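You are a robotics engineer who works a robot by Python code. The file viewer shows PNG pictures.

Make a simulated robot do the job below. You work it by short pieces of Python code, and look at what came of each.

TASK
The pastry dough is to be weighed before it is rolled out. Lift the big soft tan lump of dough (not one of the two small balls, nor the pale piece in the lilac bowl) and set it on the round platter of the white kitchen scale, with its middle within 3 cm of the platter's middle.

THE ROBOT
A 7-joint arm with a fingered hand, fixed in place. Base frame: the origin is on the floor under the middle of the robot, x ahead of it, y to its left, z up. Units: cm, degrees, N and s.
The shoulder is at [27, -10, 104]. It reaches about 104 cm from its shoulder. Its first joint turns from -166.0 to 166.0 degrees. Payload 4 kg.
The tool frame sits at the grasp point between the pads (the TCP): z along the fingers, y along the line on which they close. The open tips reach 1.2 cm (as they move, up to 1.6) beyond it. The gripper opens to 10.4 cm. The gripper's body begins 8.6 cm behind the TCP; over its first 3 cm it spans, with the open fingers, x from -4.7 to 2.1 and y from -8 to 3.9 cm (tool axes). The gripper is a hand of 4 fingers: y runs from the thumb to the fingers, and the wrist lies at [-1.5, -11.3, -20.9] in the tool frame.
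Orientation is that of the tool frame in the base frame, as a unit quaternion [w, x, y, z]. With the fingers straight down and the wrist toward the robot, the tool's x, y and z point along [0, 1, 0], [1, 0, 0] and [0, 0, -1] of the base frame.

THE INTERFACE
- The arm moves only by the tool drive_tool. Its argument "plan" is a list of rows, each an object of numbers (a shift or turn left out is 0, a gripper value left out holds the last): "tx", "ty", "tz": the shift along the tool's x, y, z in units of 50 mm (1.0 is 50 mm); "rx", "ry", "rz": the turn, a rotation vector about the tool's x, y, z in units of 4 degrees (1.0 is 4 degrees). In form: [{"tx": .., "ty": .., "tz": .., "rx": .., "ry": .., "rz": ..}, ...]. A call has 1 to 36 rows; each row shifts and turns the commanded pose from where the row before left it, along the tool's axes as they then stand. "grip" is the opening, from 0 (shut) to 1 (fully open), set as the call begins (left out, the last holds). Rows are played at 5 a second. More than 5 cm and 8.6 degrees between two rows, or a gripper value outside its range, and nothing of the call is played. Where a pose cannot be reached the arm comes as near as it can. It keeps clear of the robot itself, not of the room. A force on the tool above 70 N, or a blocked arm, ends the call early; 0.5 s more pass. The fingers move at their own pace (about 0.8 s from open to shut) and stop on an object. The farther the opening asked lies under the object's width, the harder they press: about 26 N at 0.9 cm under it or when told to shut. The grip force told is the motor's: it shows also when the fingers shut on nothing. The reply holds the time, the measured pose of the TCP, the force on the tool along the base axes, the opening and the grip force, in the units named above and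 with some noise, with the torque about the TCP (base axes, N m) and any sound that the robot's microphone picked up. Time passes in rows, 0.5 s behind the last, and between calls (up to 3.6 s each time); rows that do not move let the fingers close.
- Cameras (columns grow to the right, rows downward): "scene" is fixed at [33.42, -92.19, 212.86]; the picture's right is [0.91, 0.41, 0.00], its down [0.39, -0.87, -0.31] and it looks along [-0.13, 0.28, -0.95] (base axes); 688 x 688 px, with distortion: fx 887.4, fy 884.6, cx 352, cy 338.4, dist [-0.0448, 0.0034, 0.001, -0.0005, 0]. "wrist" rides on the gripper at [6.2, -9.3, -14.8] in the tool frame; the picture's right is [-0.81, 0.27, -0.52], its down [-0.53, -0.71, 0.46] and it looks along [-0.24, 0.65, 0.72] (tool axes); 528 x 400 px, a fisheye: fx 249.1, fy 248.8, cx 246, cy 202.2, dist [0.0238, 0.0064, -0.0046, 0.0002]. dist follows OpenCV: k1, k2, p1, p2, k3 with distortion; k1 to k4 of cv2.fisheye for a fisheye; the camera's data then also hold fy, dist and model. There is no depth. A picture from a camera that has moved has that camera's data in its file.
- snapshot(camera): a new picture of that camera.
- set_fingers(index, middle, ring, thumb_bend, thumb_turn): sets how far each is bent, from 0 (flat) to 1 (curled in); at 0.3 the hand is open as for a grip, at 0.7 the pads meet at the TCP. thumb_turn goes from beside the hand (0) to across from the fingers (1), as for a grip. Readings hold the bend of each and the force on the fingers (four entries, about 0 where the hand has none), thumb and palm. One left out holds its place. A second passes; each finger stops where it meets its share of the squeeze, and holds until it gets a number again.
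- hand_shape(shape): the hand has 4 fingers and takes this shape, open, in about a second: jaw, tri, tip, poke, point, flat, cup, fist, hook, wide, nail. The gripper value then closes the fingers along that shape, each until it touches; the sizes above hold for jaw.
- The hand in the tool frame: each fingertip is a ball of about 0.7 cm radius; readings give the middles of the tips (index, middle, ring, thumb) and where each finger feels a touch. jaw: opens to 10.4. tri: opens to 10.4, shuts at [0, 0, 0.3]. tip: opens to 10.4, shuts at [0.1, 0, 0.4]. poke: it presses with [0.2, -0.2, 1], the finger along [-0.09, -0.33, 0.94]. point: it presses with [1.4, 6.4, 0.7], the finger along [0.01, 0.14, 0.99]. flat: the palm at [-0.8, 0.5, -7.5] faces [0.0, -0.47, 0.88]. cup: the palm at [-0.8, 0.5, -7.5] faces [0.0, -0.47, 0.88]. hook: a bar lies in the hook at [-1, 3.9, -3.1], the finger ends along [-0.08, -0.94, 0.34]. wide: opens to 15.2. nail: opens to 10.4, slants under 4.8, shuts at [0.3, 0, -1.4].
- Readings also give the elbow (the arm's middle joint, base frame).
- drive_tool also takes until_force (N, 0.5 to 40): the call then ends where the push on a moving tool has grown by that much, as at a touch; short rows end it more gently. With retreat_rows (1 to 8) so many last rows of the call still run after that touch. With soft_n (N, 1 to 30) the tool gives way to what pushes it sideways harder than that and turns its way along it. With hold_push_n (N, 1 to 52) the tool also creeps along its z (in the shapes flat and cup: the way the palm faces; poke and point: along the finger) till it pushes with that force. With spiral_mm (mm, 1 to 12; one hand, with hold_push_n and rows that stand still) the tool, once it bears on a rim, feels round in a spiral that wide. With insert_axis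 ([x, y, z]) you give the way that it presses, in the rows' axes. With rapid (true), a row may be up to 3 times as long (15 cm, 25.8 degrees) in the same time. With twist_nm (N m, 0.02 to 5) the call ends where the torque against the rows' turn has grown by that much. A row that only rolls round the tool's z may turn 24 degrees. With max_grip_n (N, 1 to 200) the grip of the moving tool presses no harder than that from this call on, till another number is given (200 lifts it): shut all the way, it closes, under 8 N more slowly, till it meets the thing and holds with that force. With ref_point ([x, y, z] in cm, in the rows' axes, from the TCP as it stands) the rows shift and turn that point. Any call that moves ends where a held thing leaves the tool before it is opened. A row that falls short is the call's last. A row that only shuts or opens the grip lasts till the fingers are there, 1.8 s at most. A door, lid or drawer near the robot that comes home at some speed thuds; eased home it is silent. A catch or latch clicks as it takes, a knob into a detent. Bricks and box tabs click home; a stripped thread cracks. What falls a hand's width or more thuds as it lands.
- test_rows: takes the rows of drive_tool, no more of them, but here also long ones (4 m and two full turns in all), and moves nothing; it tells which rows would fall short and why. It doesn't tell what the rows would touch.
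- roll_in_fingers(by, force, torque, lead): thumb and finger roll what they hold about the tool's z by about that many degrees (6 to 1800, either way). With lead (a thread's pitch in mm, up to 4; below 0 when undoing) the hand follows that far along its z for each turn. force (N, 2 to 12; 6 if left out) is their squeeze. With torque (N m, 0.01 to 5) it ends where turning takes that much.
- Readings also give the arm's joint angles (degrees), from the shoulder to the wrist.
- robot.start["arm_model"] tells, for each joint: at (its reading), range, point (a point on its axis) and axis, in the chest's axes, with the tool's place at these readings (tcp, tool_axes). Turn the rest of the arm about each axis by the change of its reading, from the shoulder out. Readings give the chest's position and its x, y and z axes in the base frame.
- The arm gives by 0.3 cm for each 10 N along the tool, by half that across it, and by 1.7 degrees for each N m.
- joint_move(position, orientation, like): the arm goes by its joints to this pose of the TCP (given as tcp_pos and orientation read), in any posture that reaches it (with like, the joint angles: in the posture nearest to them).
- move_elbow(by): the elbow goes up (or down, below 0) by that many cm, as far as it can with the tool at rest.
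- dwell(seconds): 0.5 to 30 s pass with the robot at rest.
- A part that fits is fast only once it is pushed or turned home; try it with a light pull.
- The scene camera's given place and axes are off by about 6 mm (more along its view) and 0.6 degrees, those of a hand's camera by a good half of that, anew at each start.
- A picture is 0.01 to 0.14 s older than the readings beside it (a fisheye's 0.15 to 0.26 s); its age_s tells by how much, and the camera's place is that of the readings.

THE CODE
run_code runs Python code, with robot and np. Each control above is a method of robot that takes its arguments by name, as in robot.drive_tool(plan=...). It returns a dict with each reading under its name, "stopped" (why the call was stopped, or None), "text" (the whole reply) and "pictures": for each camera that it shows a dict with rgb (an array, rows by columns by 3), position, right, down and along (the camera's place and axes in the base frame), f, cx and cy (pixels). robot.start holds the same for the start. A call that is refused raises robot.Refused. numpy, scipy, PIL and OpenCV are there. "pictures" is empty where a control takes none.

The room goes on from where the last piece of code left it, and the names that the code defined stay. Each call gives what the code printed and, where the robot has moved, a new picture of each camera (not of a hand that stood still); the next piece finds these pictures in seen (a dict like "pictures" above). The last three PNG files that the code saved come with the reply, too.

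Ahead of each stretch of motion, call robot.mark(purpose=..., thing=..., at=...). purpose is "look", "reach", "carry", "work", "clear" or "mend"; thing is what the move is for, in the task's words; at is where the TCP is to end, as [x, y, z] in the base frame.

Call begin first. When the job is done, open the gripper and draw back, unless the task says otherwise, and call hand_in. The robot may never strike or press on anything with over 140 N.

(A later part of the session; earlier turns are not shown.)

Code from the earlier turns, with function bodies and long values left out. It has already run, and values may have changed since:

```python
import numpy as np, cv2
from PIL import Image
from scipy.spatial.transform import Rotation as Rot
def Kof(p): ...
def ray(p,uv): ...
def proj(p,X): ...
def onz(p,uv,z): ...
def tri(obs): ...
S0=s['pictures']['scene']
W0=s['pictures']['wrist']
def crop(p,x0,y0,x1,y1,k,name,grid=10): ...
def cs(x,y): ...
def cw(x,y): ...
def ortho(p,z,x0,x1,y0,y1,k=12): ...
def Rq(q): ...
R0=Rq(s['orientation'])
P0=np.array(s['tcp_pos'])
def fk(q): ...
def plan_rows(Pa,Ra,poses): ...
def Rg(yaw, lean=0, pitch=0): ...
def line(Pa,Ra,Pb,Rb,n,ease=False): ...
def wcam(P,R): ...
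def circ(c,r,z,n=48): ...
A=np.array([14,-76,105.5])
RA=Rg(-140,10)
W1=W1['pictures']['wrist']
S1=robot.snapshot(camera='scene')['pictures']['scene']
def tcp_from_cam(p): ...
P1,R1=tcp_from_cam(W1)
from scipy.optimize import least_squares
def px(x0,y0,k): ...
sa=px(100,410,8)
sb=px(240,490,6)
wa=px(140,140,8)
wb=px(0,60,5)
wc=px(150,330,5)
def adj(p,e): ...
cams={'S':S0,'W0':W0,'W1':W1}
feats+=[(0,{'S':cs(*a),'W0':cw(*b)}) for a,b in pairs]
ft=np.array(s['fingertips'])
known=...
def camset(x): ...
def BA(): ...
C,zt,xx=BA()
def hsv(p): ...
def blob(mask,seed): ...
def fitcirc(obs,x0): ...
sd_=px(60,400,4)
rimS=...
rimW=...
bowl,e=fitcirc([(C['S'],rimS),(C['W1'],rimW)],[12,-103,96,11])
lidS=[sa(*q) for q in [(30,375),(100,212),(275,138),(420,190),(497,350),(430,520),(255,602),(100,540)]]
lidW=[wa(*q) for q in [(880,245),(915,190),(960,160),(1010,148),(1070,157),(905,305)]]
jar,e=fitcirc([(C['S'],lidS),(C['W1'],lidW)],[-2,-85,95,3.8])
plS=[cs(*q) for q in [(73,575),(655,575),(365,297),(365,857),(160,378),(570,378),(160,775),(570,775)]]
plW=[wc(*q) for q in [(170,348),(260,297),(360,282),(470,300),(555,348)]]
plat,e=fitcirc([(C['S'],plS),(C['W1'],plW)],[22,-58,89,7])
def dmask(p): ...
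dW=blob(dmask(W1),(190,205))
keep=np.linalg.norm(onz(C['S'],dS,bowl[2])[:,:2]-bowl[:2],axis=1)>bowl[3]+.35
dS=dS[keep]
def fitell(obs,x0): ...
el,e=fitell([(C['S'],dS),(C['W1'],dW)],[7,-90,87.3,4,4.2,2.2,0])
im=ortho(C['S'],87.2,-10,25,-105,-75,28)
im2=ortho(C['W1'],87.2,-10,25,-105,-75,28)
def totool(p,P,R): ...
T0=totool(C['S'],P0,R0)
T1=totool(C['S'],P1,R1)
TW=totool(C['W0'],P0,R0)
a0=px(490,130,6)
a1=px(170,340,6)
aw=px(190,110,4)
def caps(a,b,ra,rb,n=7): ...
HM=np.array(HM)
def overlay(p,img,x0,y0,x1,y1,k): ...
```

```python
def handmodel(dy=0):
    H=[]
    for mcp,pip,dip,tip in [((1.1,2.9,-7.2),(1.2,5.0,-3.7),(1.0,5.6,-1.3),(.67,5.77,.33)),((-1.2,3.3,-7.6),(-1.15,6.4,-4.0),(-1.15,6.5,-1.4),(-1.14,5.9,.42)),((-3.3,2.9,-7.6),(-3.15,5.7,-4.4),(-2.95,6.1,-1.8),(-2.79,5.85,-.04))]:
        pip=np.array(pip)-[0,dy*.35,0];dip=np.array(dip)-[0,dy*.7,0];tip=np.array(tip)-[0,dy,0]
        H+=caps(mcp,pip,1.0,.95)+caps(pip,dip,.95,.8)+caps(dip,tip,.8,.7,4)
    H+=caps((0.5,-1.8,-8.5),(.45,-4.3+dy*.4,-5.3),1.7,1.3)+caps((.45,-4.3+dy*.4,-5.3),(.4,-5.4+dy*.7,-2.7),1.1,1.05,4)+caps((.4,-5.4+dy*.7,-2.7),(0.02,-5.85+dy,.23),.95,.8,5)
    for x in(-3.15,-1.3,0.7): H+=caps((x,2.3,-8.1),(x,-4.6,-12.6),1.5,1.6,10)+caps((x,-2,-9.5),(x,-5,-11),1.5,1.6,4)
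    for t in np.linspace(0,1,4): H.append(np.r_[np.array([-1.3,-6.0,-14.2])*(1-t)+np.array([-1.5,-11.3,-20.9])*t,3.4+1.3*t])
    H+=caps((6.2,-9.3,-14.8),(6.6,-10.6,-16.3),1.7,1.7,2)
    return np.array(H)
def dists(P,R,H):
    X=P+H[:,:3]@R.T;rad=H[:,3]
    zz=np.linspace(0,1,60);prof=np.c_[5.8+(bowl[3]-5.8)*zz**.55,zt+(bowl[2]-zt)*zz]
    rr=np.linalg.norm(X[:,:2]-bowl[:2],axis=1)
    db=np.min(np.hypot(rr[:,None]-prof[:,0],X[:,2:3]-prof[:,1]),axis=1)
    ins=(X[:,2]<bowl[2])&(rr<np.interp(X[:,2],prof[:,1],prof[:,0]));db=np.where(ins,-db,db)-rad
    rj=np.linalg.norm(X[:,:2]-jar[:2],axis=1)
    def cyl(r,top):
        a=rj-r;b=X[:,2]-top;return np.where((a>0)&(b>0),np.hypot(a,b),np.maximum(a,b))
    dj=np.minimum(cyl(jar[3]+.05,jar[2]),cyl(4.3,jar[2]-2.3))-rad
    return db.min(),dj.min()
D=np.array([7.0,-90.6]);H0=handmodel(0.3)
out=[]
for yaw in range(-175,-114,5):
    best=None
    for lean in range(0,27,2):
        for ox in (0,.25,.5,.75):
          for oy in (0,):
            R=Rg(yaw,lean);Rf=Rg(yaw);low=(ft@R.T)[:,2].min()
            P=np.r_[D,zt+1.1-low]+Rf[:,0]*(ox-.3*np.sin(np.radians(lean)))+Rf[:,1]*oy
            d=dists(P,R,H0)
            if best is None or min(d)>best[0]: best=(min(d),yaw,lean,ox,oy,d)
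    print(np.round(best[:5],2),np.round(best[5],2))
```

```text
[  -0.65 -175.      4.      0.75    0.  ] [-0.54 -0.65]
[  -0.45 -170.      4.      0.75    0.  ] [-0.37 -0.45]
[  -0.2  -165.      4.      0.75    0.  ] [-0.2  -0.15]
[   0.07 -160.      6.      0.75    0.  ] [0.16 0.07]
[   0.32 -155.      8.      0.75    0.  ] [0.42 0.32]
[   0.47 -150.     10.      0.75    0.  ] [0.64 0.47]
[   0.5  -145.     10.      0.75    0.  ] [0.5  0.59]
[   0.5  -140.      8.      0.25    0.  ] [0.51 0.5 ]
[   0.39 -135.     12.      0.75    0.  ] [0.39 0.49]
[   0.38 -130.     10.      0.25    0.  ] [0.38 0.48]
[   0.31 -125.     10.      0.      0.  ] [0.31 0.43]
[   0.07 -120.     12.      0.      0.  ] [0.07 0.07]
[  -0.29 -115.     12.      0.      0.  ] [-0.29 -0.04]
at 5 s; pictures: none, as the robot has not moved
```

```python
def ddough(P,R,H,top=88.8):
    X=P+H[:,:3]@R.T
    a=np.linspace(0,2*np.pi,60);b=np.linspace(0,np.pi/2,14);aa,bb=np.meshgrid(a,b)
    L=np.c_[(4.55*np.cos(aa)*np.cos(bb)).ravel(),(3.95*np.sin(aa)*np.cos(bb)).ravel(),((top-86.5)*np.sin(bb)).ravel()]
    L=L@Rot.from_euler('z',122,degrees=True).as_matrix().T+np.r_[D,86.5]
    return (np.linalg.norm(X[:,None]-L[None],axis=2).min(1)-H[:,3]).min()
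H0=handmodel(0)
for pitch in (0,3,6):
  for oy in (0,-.5):
    best=None
    for yaw in range(-155,-129,3):
      for lean in range(4,19,1):
        for ox in (.25,.5,.75):
            R=Rg(yaw,lean,pitch);Rf=Rg(yaw);low=(ft@R.T)[:,2].min()
            P=np.r_[D,zt+1.1-low]+Rf[:,0]*ox+Rf[:,1]*oy
            d=dists(P,R,H0)
            if best is None or min(d)>best[0]: best=(min(d),yaw,lean,ox,d,P,ddough(P,R,H0))
    print(pitch,oy,best)
RG=Rg(-145,10);Rf=Rg(-145);G=np.r_[D,zt+1.7]+Rf[:,0]*.65-Rf[:,1]*.2
for h in (0,1,2,3,4,6,8,10,12):
    row=[]
    for back in (0,1,2,3,5,7):
        b=max(((min(dists(G+[0,0,h]-Rf[:,1]*back+Rf[:,0]*ox,RG,H0)),ox) for ox in np.arange(-3,1,.2)))
        row.append('%4.1f@%4.1f d%4.1f'%(b[0],b[1],ddough(G+[0,0,h]-Rf[:,1]*back+Rf[:,0]*b[1],RG,H0)))
    print(h,' | '.join(row))
```

```text
0 0 (np.float64(0.5559033776832206), -149, 10, 0.75, (np.float64(0.5599499128270264), np.float64(0.5559033776832206)), array([  7.39, -91.24,  87.03]), np.float64(1.1682868702871883))
0 -0.5 (np.float64(0.6541190127557766), -146, 11, 0.75, (np.float64(0.6541190127557766), np.float64(0.7180198231330683)), array([  7.83, -90.94,  87.05]), np.float64(0.7770749724754178))
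3 0 (np.float64(0.6495442457344681), -146, 11, 0.75, (np.float64(0.6682127619863172), np.float64(0.6495442457344681)), array([  7.42, -91.22,  86.94]), np.float64(1.0959997130266426))
3 -0.5 (np.float64(0.7453644321393913), -143, 10, 0.5, (np.float64(0.7453644321393913), np.float64(0.7502148616488188)), array([  7.7 , -90.7 ,  86.94]), np.float64(0.7781842836501289))
6 0 (np.float64(0.6900955145137324), -143, 12, 0.75, (np.float64(0.6900955145137324), np.float64(0.7206155863850229)), array([  7.45, -91.2 ,  87.24]), np.float64(1.1125180539729))
6 -0.5 (np.float64(0.7948867865429997), -140, 11, 0.5, (np.float64(0.8083596029040622), np.float64(0.7948867865429997)), array([  7.7 , -90.66,  87.24]), np.float64(0.8930690574751714))
0  0.6@ 0.0 d 1.1 |  0.8@-0.2 d 0.1 |  1.0@-0.2 d-0.6 |  1.3@-0.2 d-0.6 |  2.0@-0.4 d-0.7 |  3.0@-1.0 d-0.6
1  0.5@-0.2 d 1.2 |  0.7@-0.2 d 0.3 |  0.8@-0.2 d-0.6 |  1.1@-0.4 d-0.6 |  1.8@-0.6 d-0.6 |  2.9@-1.2 d-0.7
2  0.4@-0.4 d 1.6 |  0.6@-0.4 d 0.8 |  0.8@-0.4 d 0.1 |  0.9@-0.6 d-0.4 |  1.7@-0.8 d-0.5 |  2.8@-1.4 d-0.5
3  0.4@-0.6 d 2.2 |  0.5@-0.6 d 1.5 |  0.6@-0.6 d 0.9 |  0.8@-0.6 d 0.5 |  1.6@-1.0 d 0.1 |  2.7@-1.6 d 0.2
4  0.4@-0.6 d 2.9 |  0.5@-0.8 d 2.3 |  0.7@-0.8 d 1.8 |  0.8@-1.0 d 1.4 |  1.5@-1.2 d 1.1 |  2.6@-1.8 d 1.2
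6  0.6@-1.0 d 4.6 |  0.6@-1.0 d 4.1 |  0.6@-1.0 d 3.7 |  0.8@-1.2 d 3.4 |  1.5@-1.6 d 3.1 |  2.6@-2.2 d 3.3
8  0.9@-1.2 d 6.3 |  0.8@-1.4 d 5.9 |  0.9@-1.4 d 5.6 |  1.0@-1.6 d 5.3 |  1.6@-1.8 d 5.1 |  2.7@-2.4 d 5.3
10  1.3@-1.4 d 8.1 |  1.2@-1.6 d 7.8 |  1.3@-1.6 d 7.5 |  1.4@-1.8 d 7.3 |  2.1@-2.2 d 7.1 |  3.0@-2.8 d 7.3
12  2.6@-1.4 d10.0 |  2.5@-1.4 d 9.7 |  2.5@-1.6 d 9.4 |  2.6@-1.6 d 9.2 |  3.0@-2.2 d 9.1 |  3.8@-2.8 d 9.2
at 5 s; pictures: none, as the robot has not moved
```

```python
RG=Rg(-144,10,2.5);Rf=Rg(-144);low=(ft@RG.T)[:,2].min();print((ft@RG.T)[:,2])
G=np.r_[D,zt+1.1-low]+Rf[:,0]*.55-Rf[:,1]*.45
print(G,dists(G,RG,H0),ddough(G,RG,H0))
B=G+[0,0,8.5]-Rf[:,1]*5.5-Rf[:,0]*2.0
ps=line(A,RA,B,RG,7,ease=True)
for P,R in ps: print(P,np.round(dists(P,R,H0),2))
rows=plan_rows(A,RA,ps)
robot.mark(purpose='reach',thing='big tan lump of dough',at=B.tolist())
r=robot.drive_tool(plan=rows,until_force=None) if False else robot.drive_tool(plan=rows)
print(r['text']);r2=r
```

```text
[ 0.04 -0.36 -0.19 -0.47]
[  7.69 -90.78  86.89] (np.float64(0.717886711958061), np.float64(0.7416740094363582)) 0.8216528890672277
[ 13.7  -76.98 104.5 ] [12.71 10.71]
[ 13.26 -78.4  103.05] [10.82  8.92]
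[ 12.75 -80.08 101.35] [8.62 6.91]
[ 12.21 -81.85  99.55] [6.39 4.96]
[ 11.7  -83.53  97.84] [4.41 3.45]
[ 11.26 -84.95  96.4 ] [2.99 2.59]
[ 10.96 -85.93  95.39] [2.17 2.1 ]
time_s: 7.2
tcp_pos: [10.85, -85.87, 95.45]
orientation: [0.058, 0.887, -0.453, 0.07]
ft_force: [-0.4, 0.1, -0.3]
torque: [0.01, -0.01, 0.02]
gripper_width: 10.36
gripper_force: 0.1
shape: jaw
bend: [0.3, 0.3, 0.3, 0.3, 0.97]
finger forces: [0.0, 0.0, 0.1, 0.0, 0.0, 0.1]
fingertips: [[0.67, 5.77, 0.33], [-1.14, 5.9, 0.42], [-2.79, 5.85, -0.04], [0.02, -5.85, 0.23]]
joint angles: [69.6, 51.9, -50.4, 81.4, 33.4, 26.1, 27.7]
elbow: [36.21, -43.78, 128.11]
joints allow a turn about the tool's z of: [70.0, -140.0]
chest position: [27.1, -0.33, 104.07]
chest axes: [[1.0, 0.0, -0.0013], [0.0, 1.0, 0.0025], [0.0013, -0.0025, 1.0]]
at 7 s; pictures: scene, wrist
```

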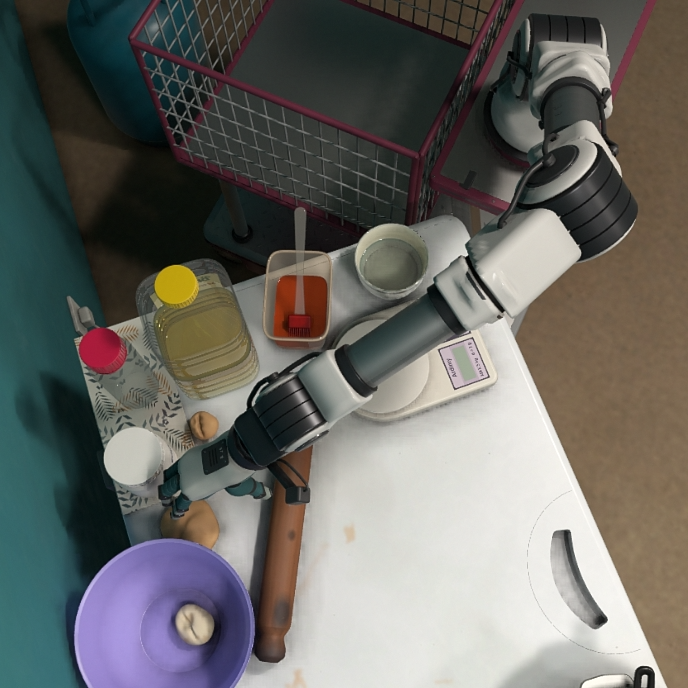

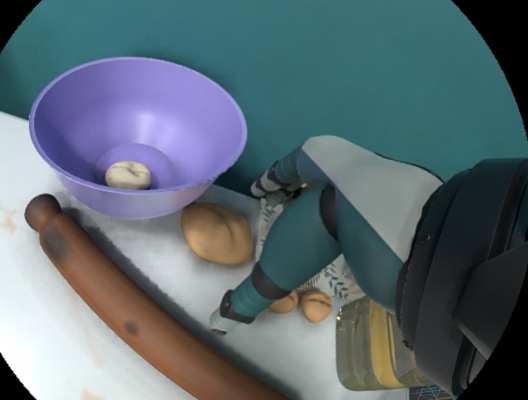

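```python
W2=robot.snapshot(camera='wrist')['pictures']['wrist'];S2=robot.snapshot(camera='scene')['pictures']['scene']
P2,R2=tcp_from_cam(W2);print(P2,B)
crop(W2,160,170,350,340,7,'a.png');crop(W2,0,40,260,400,4,'b.png');crop(S2,130,420,320,560,7,'c.png')
W2c=adj(W2,xx[6:12])
for n,X in [('pinspot',(20.47,-85.56,89.49)),('spot2',(23.77,-95.32,89.37)),('stain',(27.32,-81.61,85.31)),('matB',(-2.84,-93,85.33)),('stain2',(28.91,-101.52,85.33))]: print(n,proj(W2c,X))
for t in ft: print(proj(C['S'],P2+R2@t))
```

```text
[ 10.79 -85.82  95.64] [ 10.96 -85.93  95.39]
pinspot [131.97 326.5 ]
spot2 [ 54.37 241.68]
stain [ 93.65 400.76]
matB [260.76 196.98]
stain2 [ 11.37 226.49]
[177.6  513.97]
[175.37 501.25]
[173.9  488.25]
[265.03 492.96]
at 7 s; pictures: a.png, b.png, c.png
```

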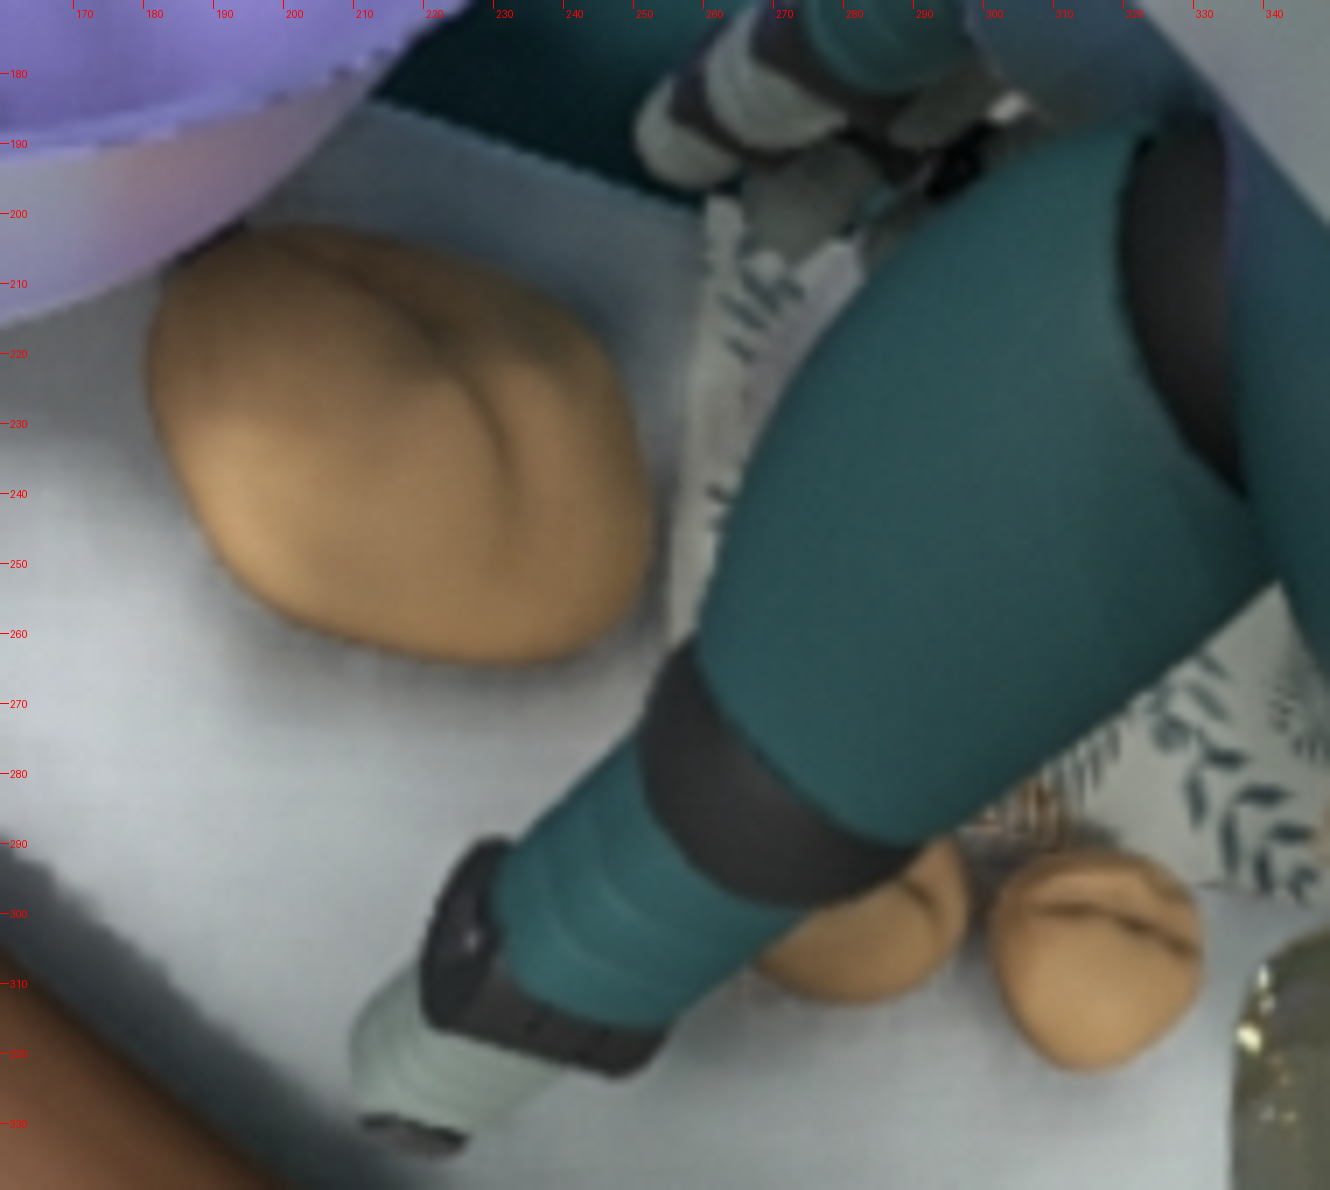

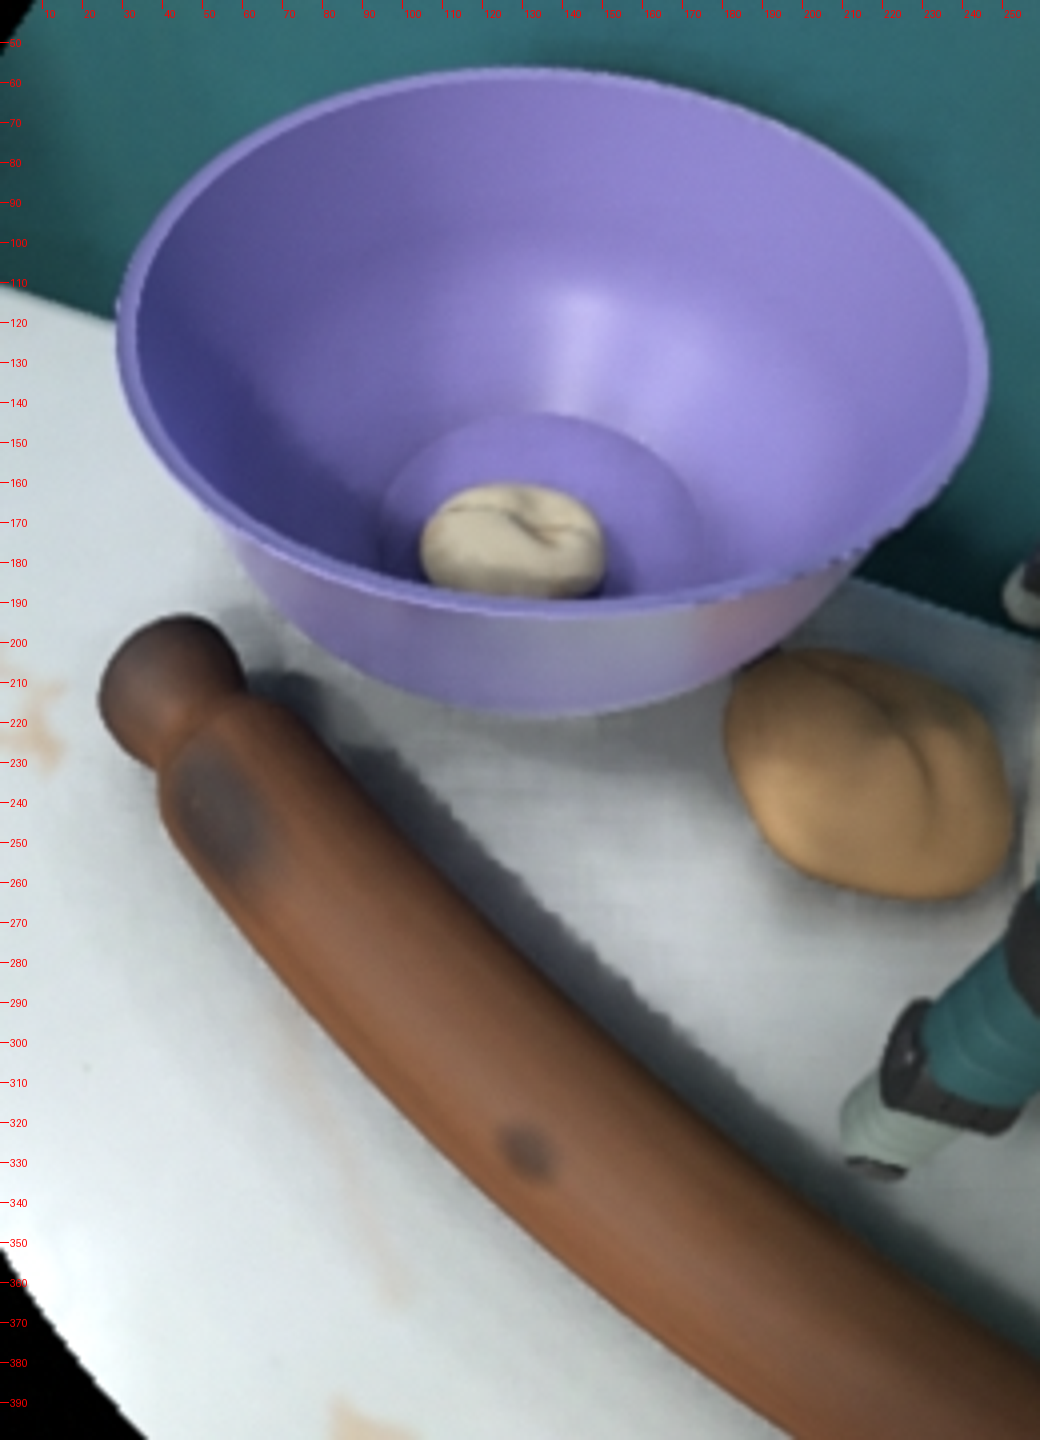

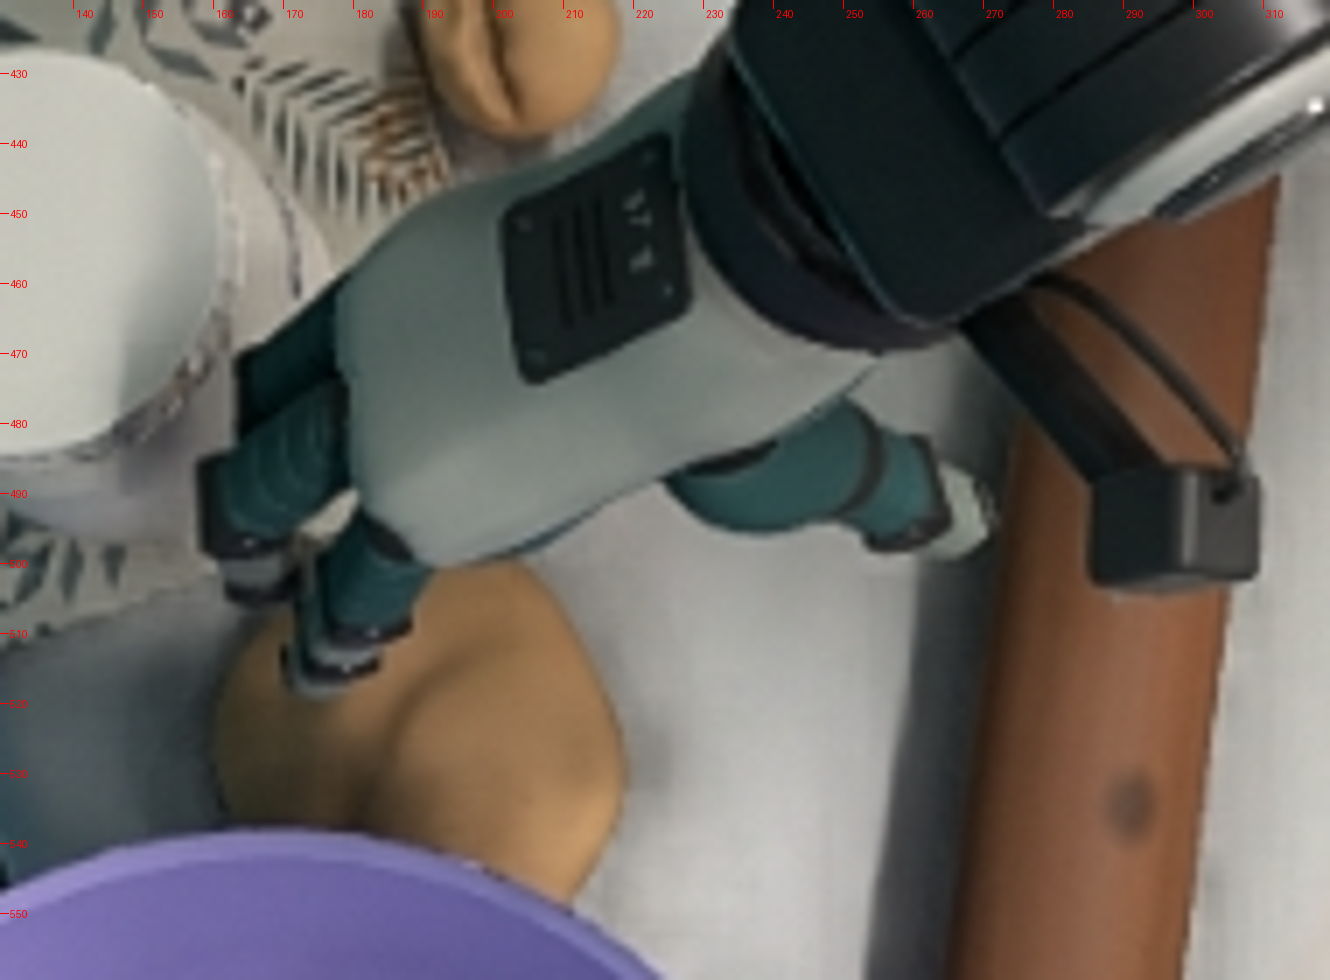

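```python
w2a=px(160,170,7);w2b=px(0,40,4);s2=px(130,420,7)
cams['W2']=W2
feats[1][1]['W2']=w2a(707,196);feats[5][1]['W2']=w2b(45,750);feats[6][1]['W2']=w2b(526,1153);feats[7][1]['W2']=w2b(218,810)
feats+=[(1,{'S':sb(566,749),'W2':w2b(87,1067)}),(1,{'S':sa(527,97),'W2':w2a(1180,733)}),(1,{'S':sa(580,42),'W2':w2a(1256,795)})]
known+=[('S',P2+R2@ft[0],(175.5,514),1.5),('S',P2+R2@ft[3],(265.5,492.5),1.5)]
C,zt,xx=BA()
rimW2=[w2b(*q) for q in [(115,340),(165,215),(300,112),(520,66),(760,112),(930,235),(990,370),(960,470),(830,570),(560,617),(330,588),(170,490)]]
bowl,e=fitcirc([(C['S'],rimS),(C['W1'],rimW),(C['W2'],rimW2)],bowl);print('bowl',bowl,e)
jar,e=fitcirc([(C['S'],lidS),(C['W1'],lidW)],jar);print('jar lid',jar,e)
plat,e=fitcirc([(C['S'],plS),(C['W1'],plW)],plat);print('platter',plat,e)
dW2=np.array([w2a(*q) for q in [(146,370),(165,280),(230,232),(300,224),(400,235),(500,270),(590,325),(625,400),(655,520),(635,610),(570,658),(480,664),(380,650),(290,620),(220,560),(180,480)]]*6)
el,e=fitell([(C['S'],dS),(C['W1'],dW),(C['W2'],dW2)],el);print('dough',el,e)
print('crease',tri([(C['S'],sa(690,920)),(C['W1'],wa(470,445)),(C['W2'],w2a(490,415))]))
im=ortho(C['S'],86.5,-5,20,-102,-80,28);im2=ortho(C['W2'],86.5,-5,20,-102,-80,28)
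for I in(im,im2):
    for t in ft:
        X=G+RG@t;cv2.circle(I,(int((X[0]+5)*28),int((-80-X[1])*28)),20,(0,255,0),2)
Image.fromarray(np.hstack([im,im2])).save('a.png')
print(G,dists(G,RG,H0))
```

```text
cost 20.999135691389746 errs [-0.13  0.19  0.73  0.12  0.37  0.42 -0.08  0.06 -0.09  0.43  0.26 -0.41
  0.03 -0.    0.01 -0.02  0.04 -0.04 -0.02 -0.03  0.01] zt 85.59152621937801 0.3150860785011936
[[   6.11  -84.02   85.57    0.17    0.13    0.33]
 [  -2.6   -92.96   85.58    0.22    0.15    0.32]
 [   1.91  -86.11   85.6     0.19    0.14    0.32]
 [   1.92  -87.13   85.59    0.19    0.13    0.32]
 [  27.38  -81.6    85.58    0.12    0.13    0.32]
 [  28.98 -101.43   85.62    0.15    0.19    0.32]
 [  20.59  -85.53   89.79    0.12    0.12    0.39]
 [  23.83  -95.25   89.65    0.13    0.16    0.32]
 [  26.8   -43.18   87.63    0.11    0.1     0.34]
 [  31.38  -47.82   87.51    0.11    0.1     0.31]
 [  31.88  -48.31   87.61    0.11    0.1     0.31]
 [  36.48  -52.92   87.51    0.11    0.11    0.29]
 [  32.58  -56.82   87.46    0.1     0.11    0.29]
 [  28.    -52.22   87.52    0.1     0.1     0.3 ]
 [  28.26  -48.45   87.62    0.1     0.1     0.31]
 [  30.06  -92.47   85.56    0.14    0.15    0.32]
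 [  -3.67  -78.48   85.6     0.21    0.13    0.32]
 [  -3.34  -77.1    85.63    0.22    0.16    0.33]]
W0 [0.1  0.49]
W0 [0.31 0.17]
W0 [ 1.12 -2.69]
S [-0.61 -0.47]
S [1.33 0.26]
S [1.9  0.11]
S [-1.99  0.92]
S [1.34 0.04]
S [-1.03  0.53]
bowl [  11.98 -103.07   96.39   11.33] 0.16016962619667244
jar lid [ -2.3  -85.53  96.21   3.9 ] 0.091396729941008
platter [ 21.66 -58.87  90.83   6.91] 0.028778021845458412
dough [  7.07 -90.73  86.6    4.56   3.85   1.11 119.43] 0.15449851060739417
crease (array([  6.63, -90.22,  88.43]), [0.14038314608573524, 0.21926004163275764, 0.3360962623655513])
[  7.69 -90.78  86.89] (np.float64(0.768026455859157), np.float64(0.6332506497045385))
at 7 s; pictures: a.png
```

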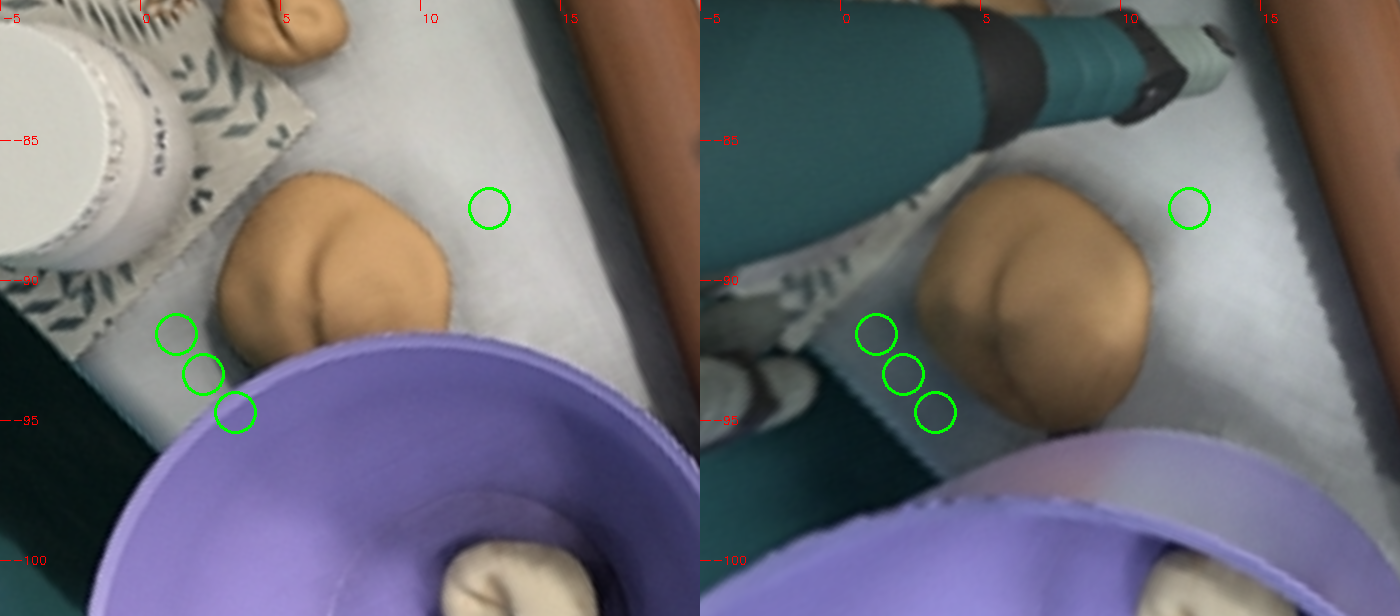

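```python
from scipy.interpolate import PchipInterpolator
D=np.array([7.07,-90.7]);Pn=np.array([10.83,-85.85,95.52])
G=np.r_[D,zt+1.05-low]+Rf[:,0]*.5-Rf[:,1]*.4
def wp(h,back,ox): return G+[0,0,h]-Rf[:,1]*back+Rf[:,0]*ox
way=np.array([Pn,wp(5.5,3.6,-1.25),wp(3.4,1.8,-.7),wp(1.7,.45,-.3),wp(.5,0,-.05),wp(-.85,0,0.05)])
sL=np.r_[0,np.cumsum(np.linalg.norm(np.diff(way,axis=0),axis=1))];f=PchipInterpolator(sL,way)
ss=np.r_[np.linspace(0,sL[-1]-1.5,21)[1:],np.linspace(sL[-1]-1.5,sL[-1],8)[1:]]
ps=[(f(x),RG) for x in ss]
for P,R in ps[::2]: print(P,np.round(dists(P,R,H0),2),round(ddough(P,R,H0,89.0),2))
ps.append((ps[-1][0]+[0,0,.35],RG))
rows=plan_rows(Pn,RG,ps)
ok=min(min(dists(P,R,H0)) for P,R in ps)>.45
print(ok,G,len(rows))
if ok:
    robot.mark(purpose='reach',thing='big tan lump of dough',at=G.tolist())
    r=robot.drive_tool(plan=rows,until_force=3,retreat_rows=1);print(r['text']);r3=r
```

```text
[ 10.73 -86.11  95.11] [2.06 1.7 ] 5.31
[ 10.49 -86.62  94.31] [1.68 1.51] 4.49
[ 10.22 -87.13  93.52] [1.39 1.29] 3.72
[  9.92 -87.65  92.75] [1.11 1.07] 3.03
[  9.57 -88.17  92.01] [0.86 0.9 ] 2.41
[  9.16 -88.7   91.29] [0.78 0.77] 1.91
[  8.76 -89.22  90.56] [0.73 0.6 ] 1.52
[  8.34 -89.74  89.83] [0.68 0.53] 1.26
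[  7.96 -90.23  89.07] [0.64 0.53] 1.14
[  7.73 -90.65  88.22] [0.58 0.61] 1.05
[  7.66 -90.84  87.55] [0.55 0.66] 0.99
[  7.66 -90.87  87.13] [0.64 0.69] 0.91
[  7.68 -90.9   86.7 ] [0.72 0.64] 0.85
[  7.72 -90.91  86.27] [0.82 0.65] 0.76
True [  7.69 -90.87  87.12] 28
time_s: 13.2
tcp_pos: [7.88, -90.96, 86.69]
orientation: [0.058, 0.887, -0.453, 0.07]
ft_force: [-0.7, -0.4, 0.2]
torque: [0.01, 0.01, 0.02]
gripper_width: 10.36
gripper_force: 0.1
shape: jaw
bend: [0.3, 0.3, 0.3, 0.3, 0.97]
finger forces: [0.1, 0.0, 0.0, 0.1, 0.0, 0.0]
fingertips: [[0.67, 5.77, 0.33], [-1.14, 5.9, 0.42], [-2.79, 5.85, -0.04], [0.02, -5.85, 0.23]]
joint angles: [77.6, 63.8, -45.8, 68.9, 35.8, 24.9, 29.5]
elbow: [32.66, -49.35, 120.09]
joints allow a turn about the tool's z of: [50.0, -110.0]
chest position: [27.21, -0.22, 103.87]
chest axes: [[1.0, 0.0, -0.0012], [0.0, 1.0, 0.0027], [0.0012, -0.0027, 1.0]]
at 13 s; pictures: scene, wrist
```

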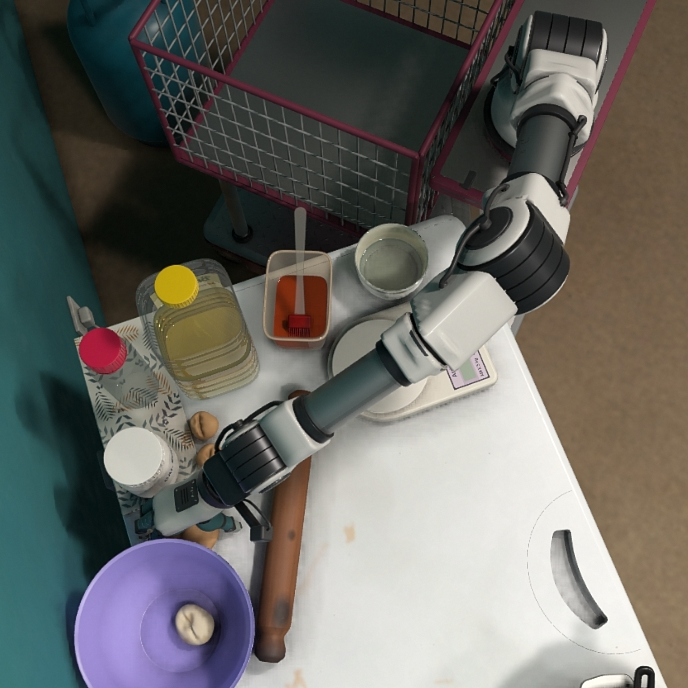

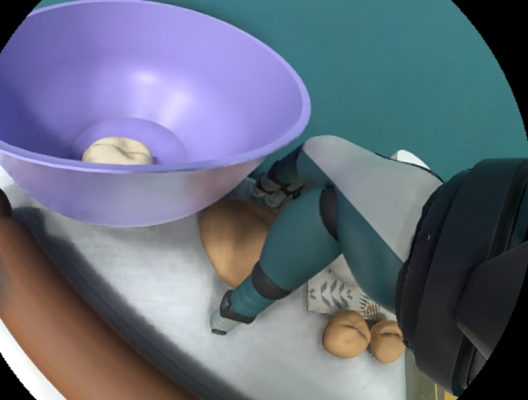

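```python
print(r3['stopped'])
W3=robot.snapshot(camera='wrist')['pictures']['wrist'];S3=robot.snapshot(camera='scene')['pictures']['scene']
P3,R3=tcp_from_cam(W3);print(P3)
crop(W3,180,160,420,380,6,'a.png');crop(S3,100,430,290,580,7,'c.png');crop(W3,0,0,330,260,4,'b.png')
W3c=adj(W3,xx[6:12])
for X in [(6.11,-84.02,85.57),(1.91,-86.11,85.6),(1.92,-87.13,85.6)]: print(proj(W3c,X))
```

```text
None
[  7.67 -91.07  86.67]
[308.94 312.51]
[322.39 266.56]
[315.52 257.74]
at 13 s; pictures: a.png, c.png, b.png
```

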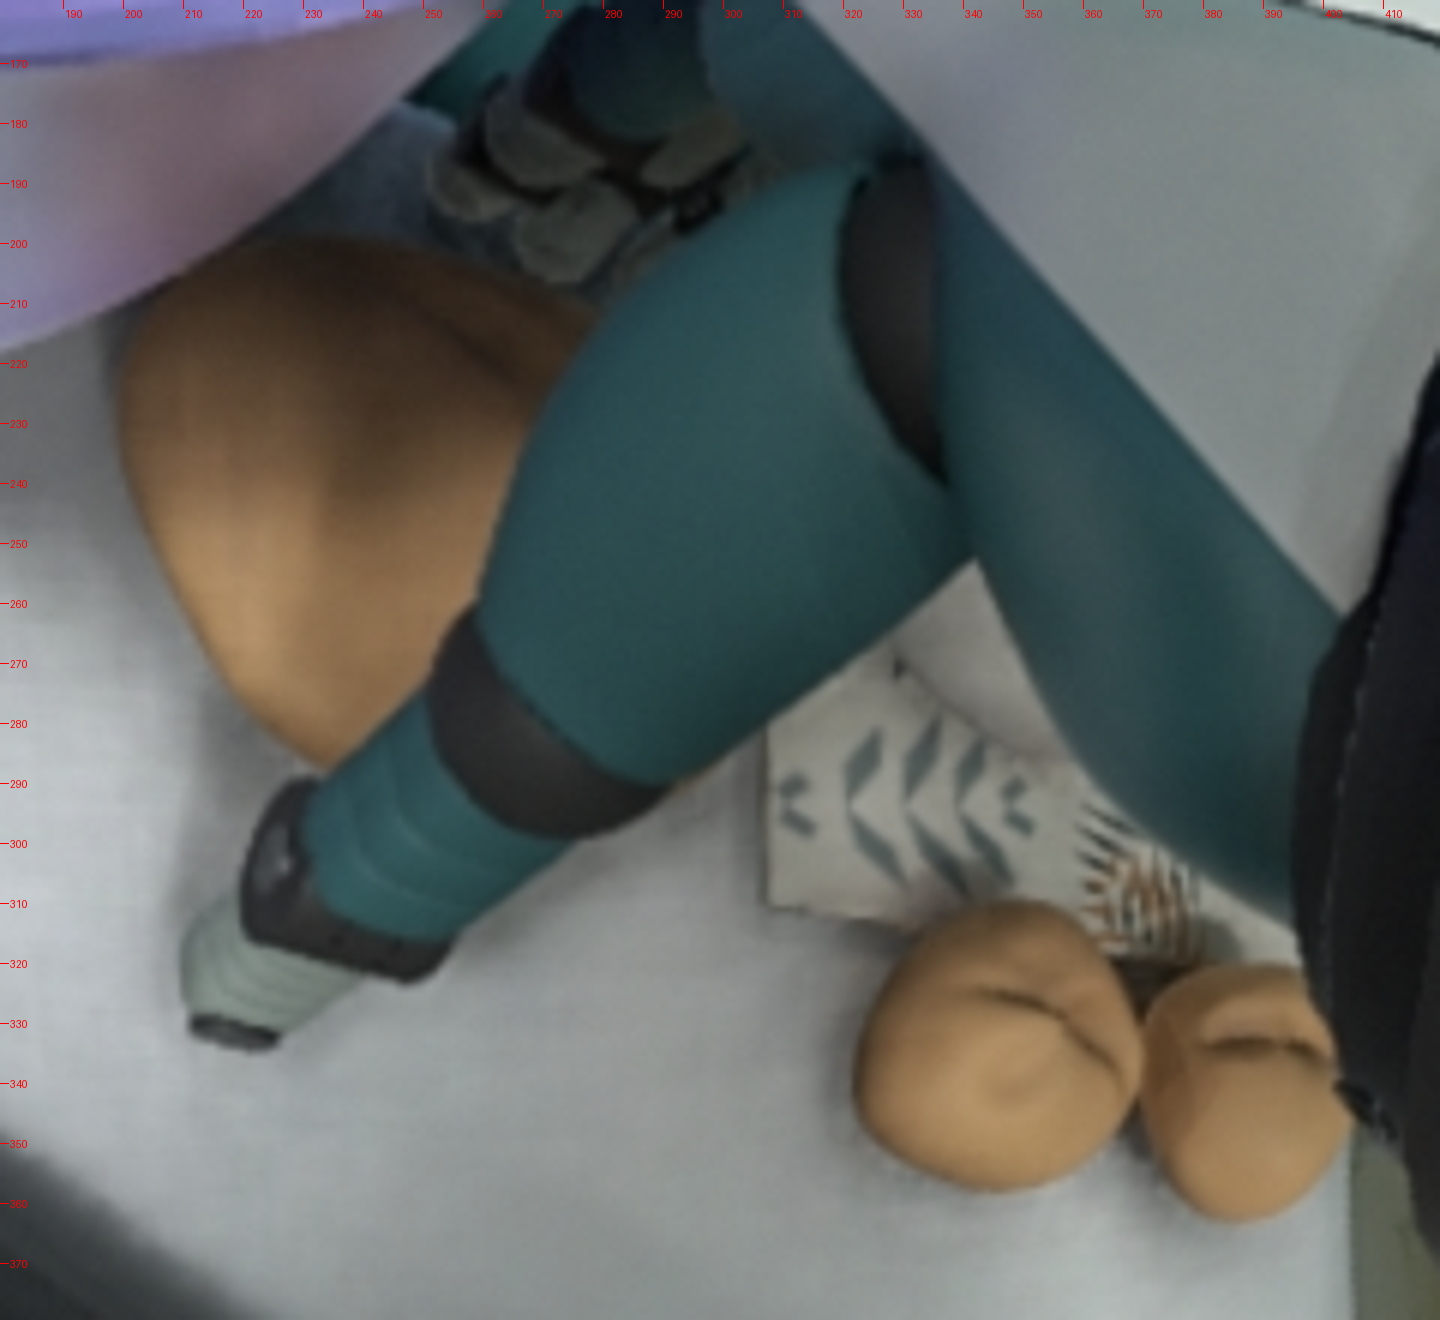

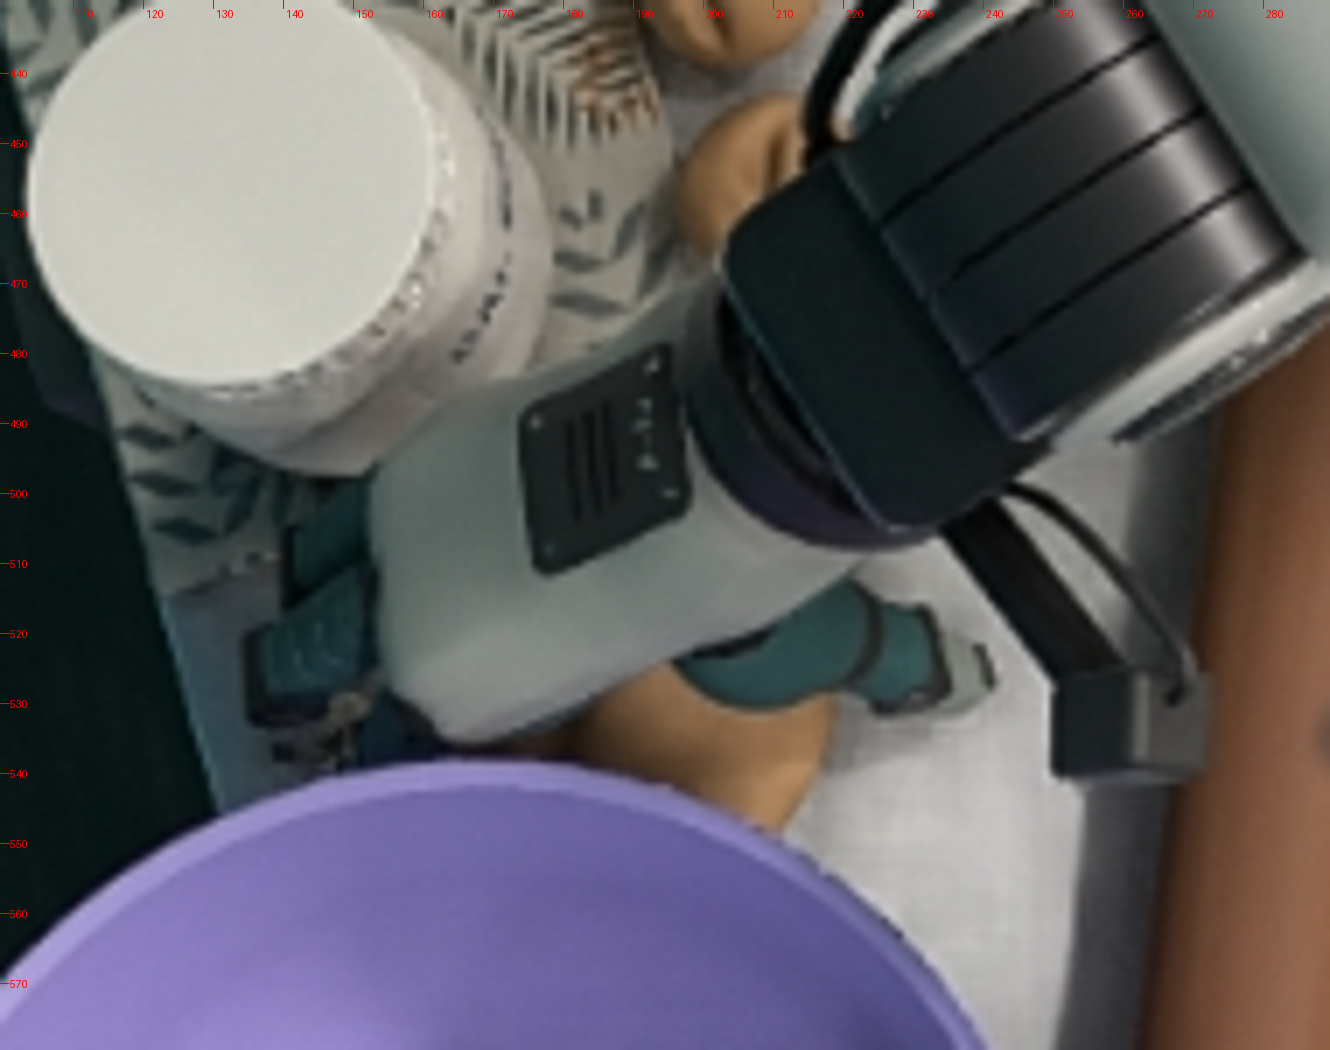

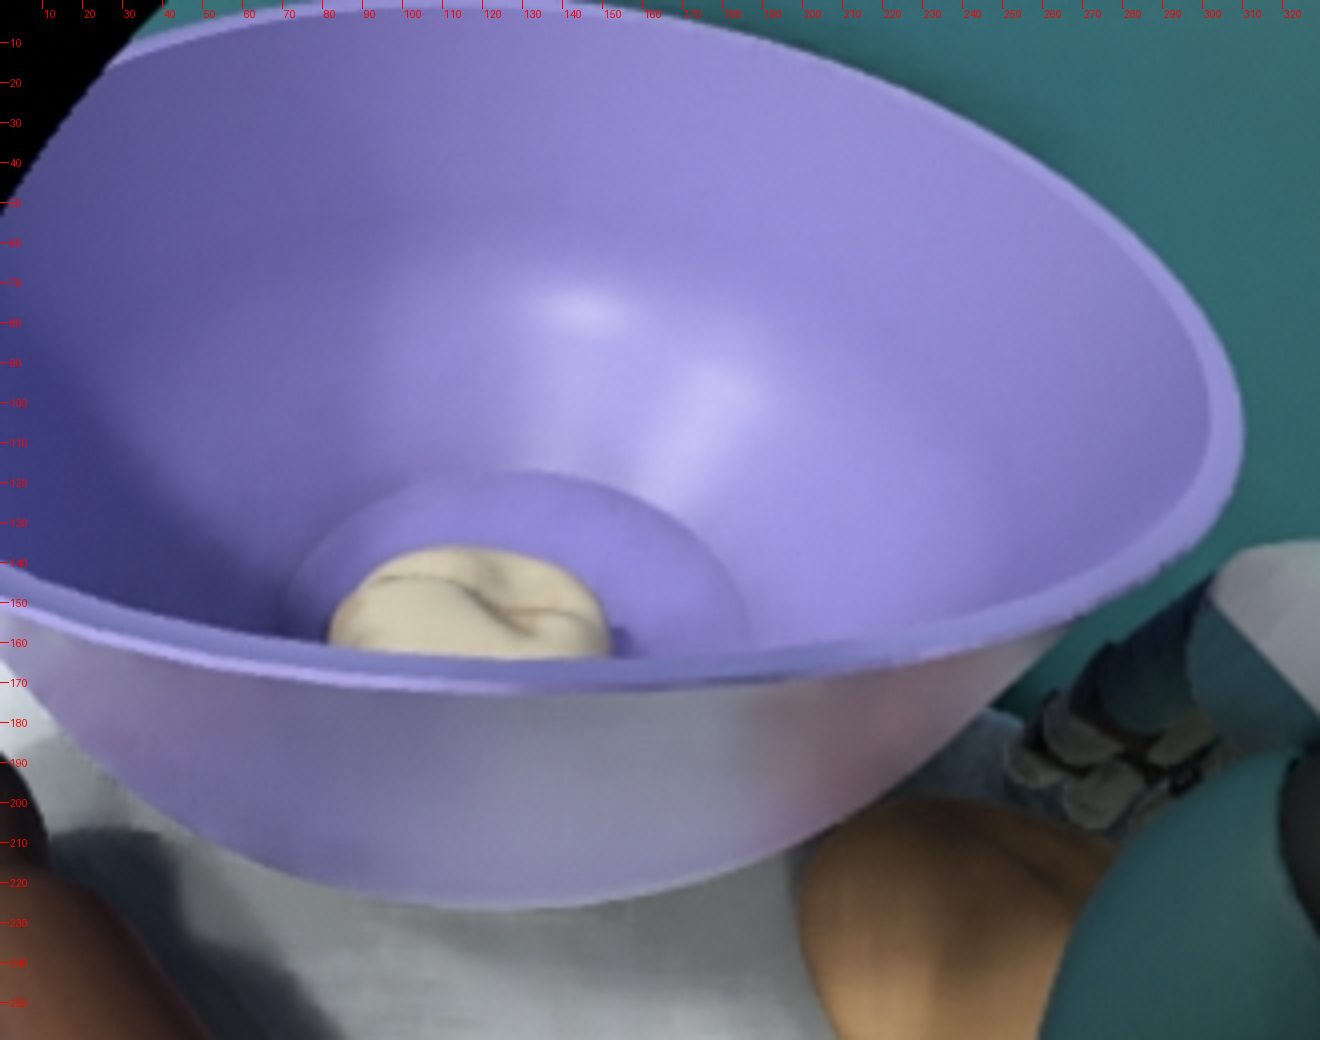

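```python
w3a=px(180,160,6);s3=px(100,430,7)
cams['W3']=W3
feats[0][1]['W3']=w3a(768,905)
feats+=[(1,{'S':sa(720,420),'W1':wa(780,715),'W3':w3a(985,857)}) if False else (1,{'S':sa(705,560),'W1':wa(692,694),'W3':w3a(863,760)}),
 (1,{'S':sa(770,525),'W1':wa(688,748),'W3':w3a(877,850)}),(1,{'S':sa(670,508),'W1':wa(738,700),'W3':w3a(922,760)}),(1,{'S':sa(770,608),'W1':wa(630,707),'W3':w3a(793,805)})]
C,zt,xx=BA()
dW3=np.array([w3a(*q) for q in [(118,400),(140,310),(230,245),(330,233),(450,255),(585,305),(140,510),(190,620),(240,705),(320,765),(690,785)]]*6)
el,e=fitell([(C['S'],dS),(C['W1'],dW),(C['W2'],dW2),(C['W3'],dW3)],el);print('dough',el,e)
print('tips',P3+ft@R3.T)
rimW3=[px(0,0,4)(*q) for q in [(1245,430),(1200,290),(1050,150),(800,45),(1200,550),(1060,622),(850,672),(550,695),(250,672),(20,620)]]
bowl,e=fitcirc([(C['S'],rimS),(C['W1'],rimW),(C['W2'],rimW2),(C['W3'],rimW3)],bowl);print('bowl',bowl,e)
jar,e=fitcirc([(C['S'],lidS),(C['W1'],lidW)],jar);print('jar lid',jar,e)
plat,e=fitcirc([(C['S'],plS),(C['W1'],plW)],plat);print('platter',plat,e)
print(dists(P3,R3,H0))
```

```text
cost 23.52047486269661 errs [-0.11  0.14  0.68  0.15  0.39  0.43 -0.05  0.1  -0.12  0.39  0.27 -0.45
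  0.02 -0.01  0.01 -0.01  0.04 -0.05 -0.04 -0.06  0.04  0.02  0.04 -0.02] zt 85.56685584165518 0.27806441629820605
[[   6.07  -84.11   85.53    0.16    0.11    0.29]
 [  -2.64  -92.99   85.55    0.21    0.14    0.29]
 [   1.89  -86.13   85.57    0.18    0.12    0.29]
 [   1.89  -87.15   85.57    0.18    0.12    0.29]
 [  27.38  -81.61   85.55    0.12    0.13    0.29]
 [  28.98 -101.48   85.6     0.14    0.18    0.29]
 [  20.58  -85.55   89.7     0.12    0.11    0.36]
 [  23.83  -95.29   89.61    0.13    0.15    0.3 ]
 [  26.79  -43.19   87.59    0.11    0.1     0.34]
 [  31.37  -47.83   87.48    0.11    0.1     0.3 ]
 [  31.87  -48.32   87.58    0.11    0.1     0.3 ]
 [  36.47  -52.93   87.48    0.11    0.11    0.28]
 [  32.58  -56.83   87.43    0.1     0.11    0.28]
 [  28.    -52.23   87.49    0.1     0.1     0.29]
 [  28.25  -48.46   87.59    0.1     0.1     0.3 ]
 [  30.07  -92.51   85.54    0.13    0.15    0.29]
 [  -3.7   -78.5    85.57    0.2     0.13    0.29]
 [  -3.37  -77.12   85.6     0.21    0.17    0.29]
 [   3.26  -84.67   85.58    0.17    0.11    0.28]
 [   4.04  -83.59   85.57    0.17    0.11    0.28]
 [   2.31  -84.06   85.58    0.18    0.11    0.28]
 [   4.74  -84.91   85.56    0.16    0.11    0.29]]
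W0 [-0.08  0.38]
W0 [0.13 0.05]
W0 [ 0.99 -3.02]
S [-0.58 -0.48]
S [1.4  0.25]
S [ 2.07 -0.05]
S [-1.87  0.79]
S [ 1.53 -0.2 ]
S [-0.9   0.32]
dough [  7.06 -90.74  86.64   4.56   3.85   1.2  118.24] 0.15128324916466077
tips [[  3.4  -95.02  86.69]
 [  2.25 -93.67  86.28]
 [  1.3  -92.25  86.44]
 [ 12.45 -87.71  86.23]]
bowl [  12.02 -102.86   96.63   11.26] 0.20595284675124975
jar lid [ -2.34 -85.56  96.19   3.89] 0.08338358217153784
platter [ 21.66 -58.87  90.82   6.9 ] 0.03456337929996153
(np.float64(0.5988403517045331), np.float64(0.674077162518103))
at 13 s; pictures: none, as the robot has not moved
```

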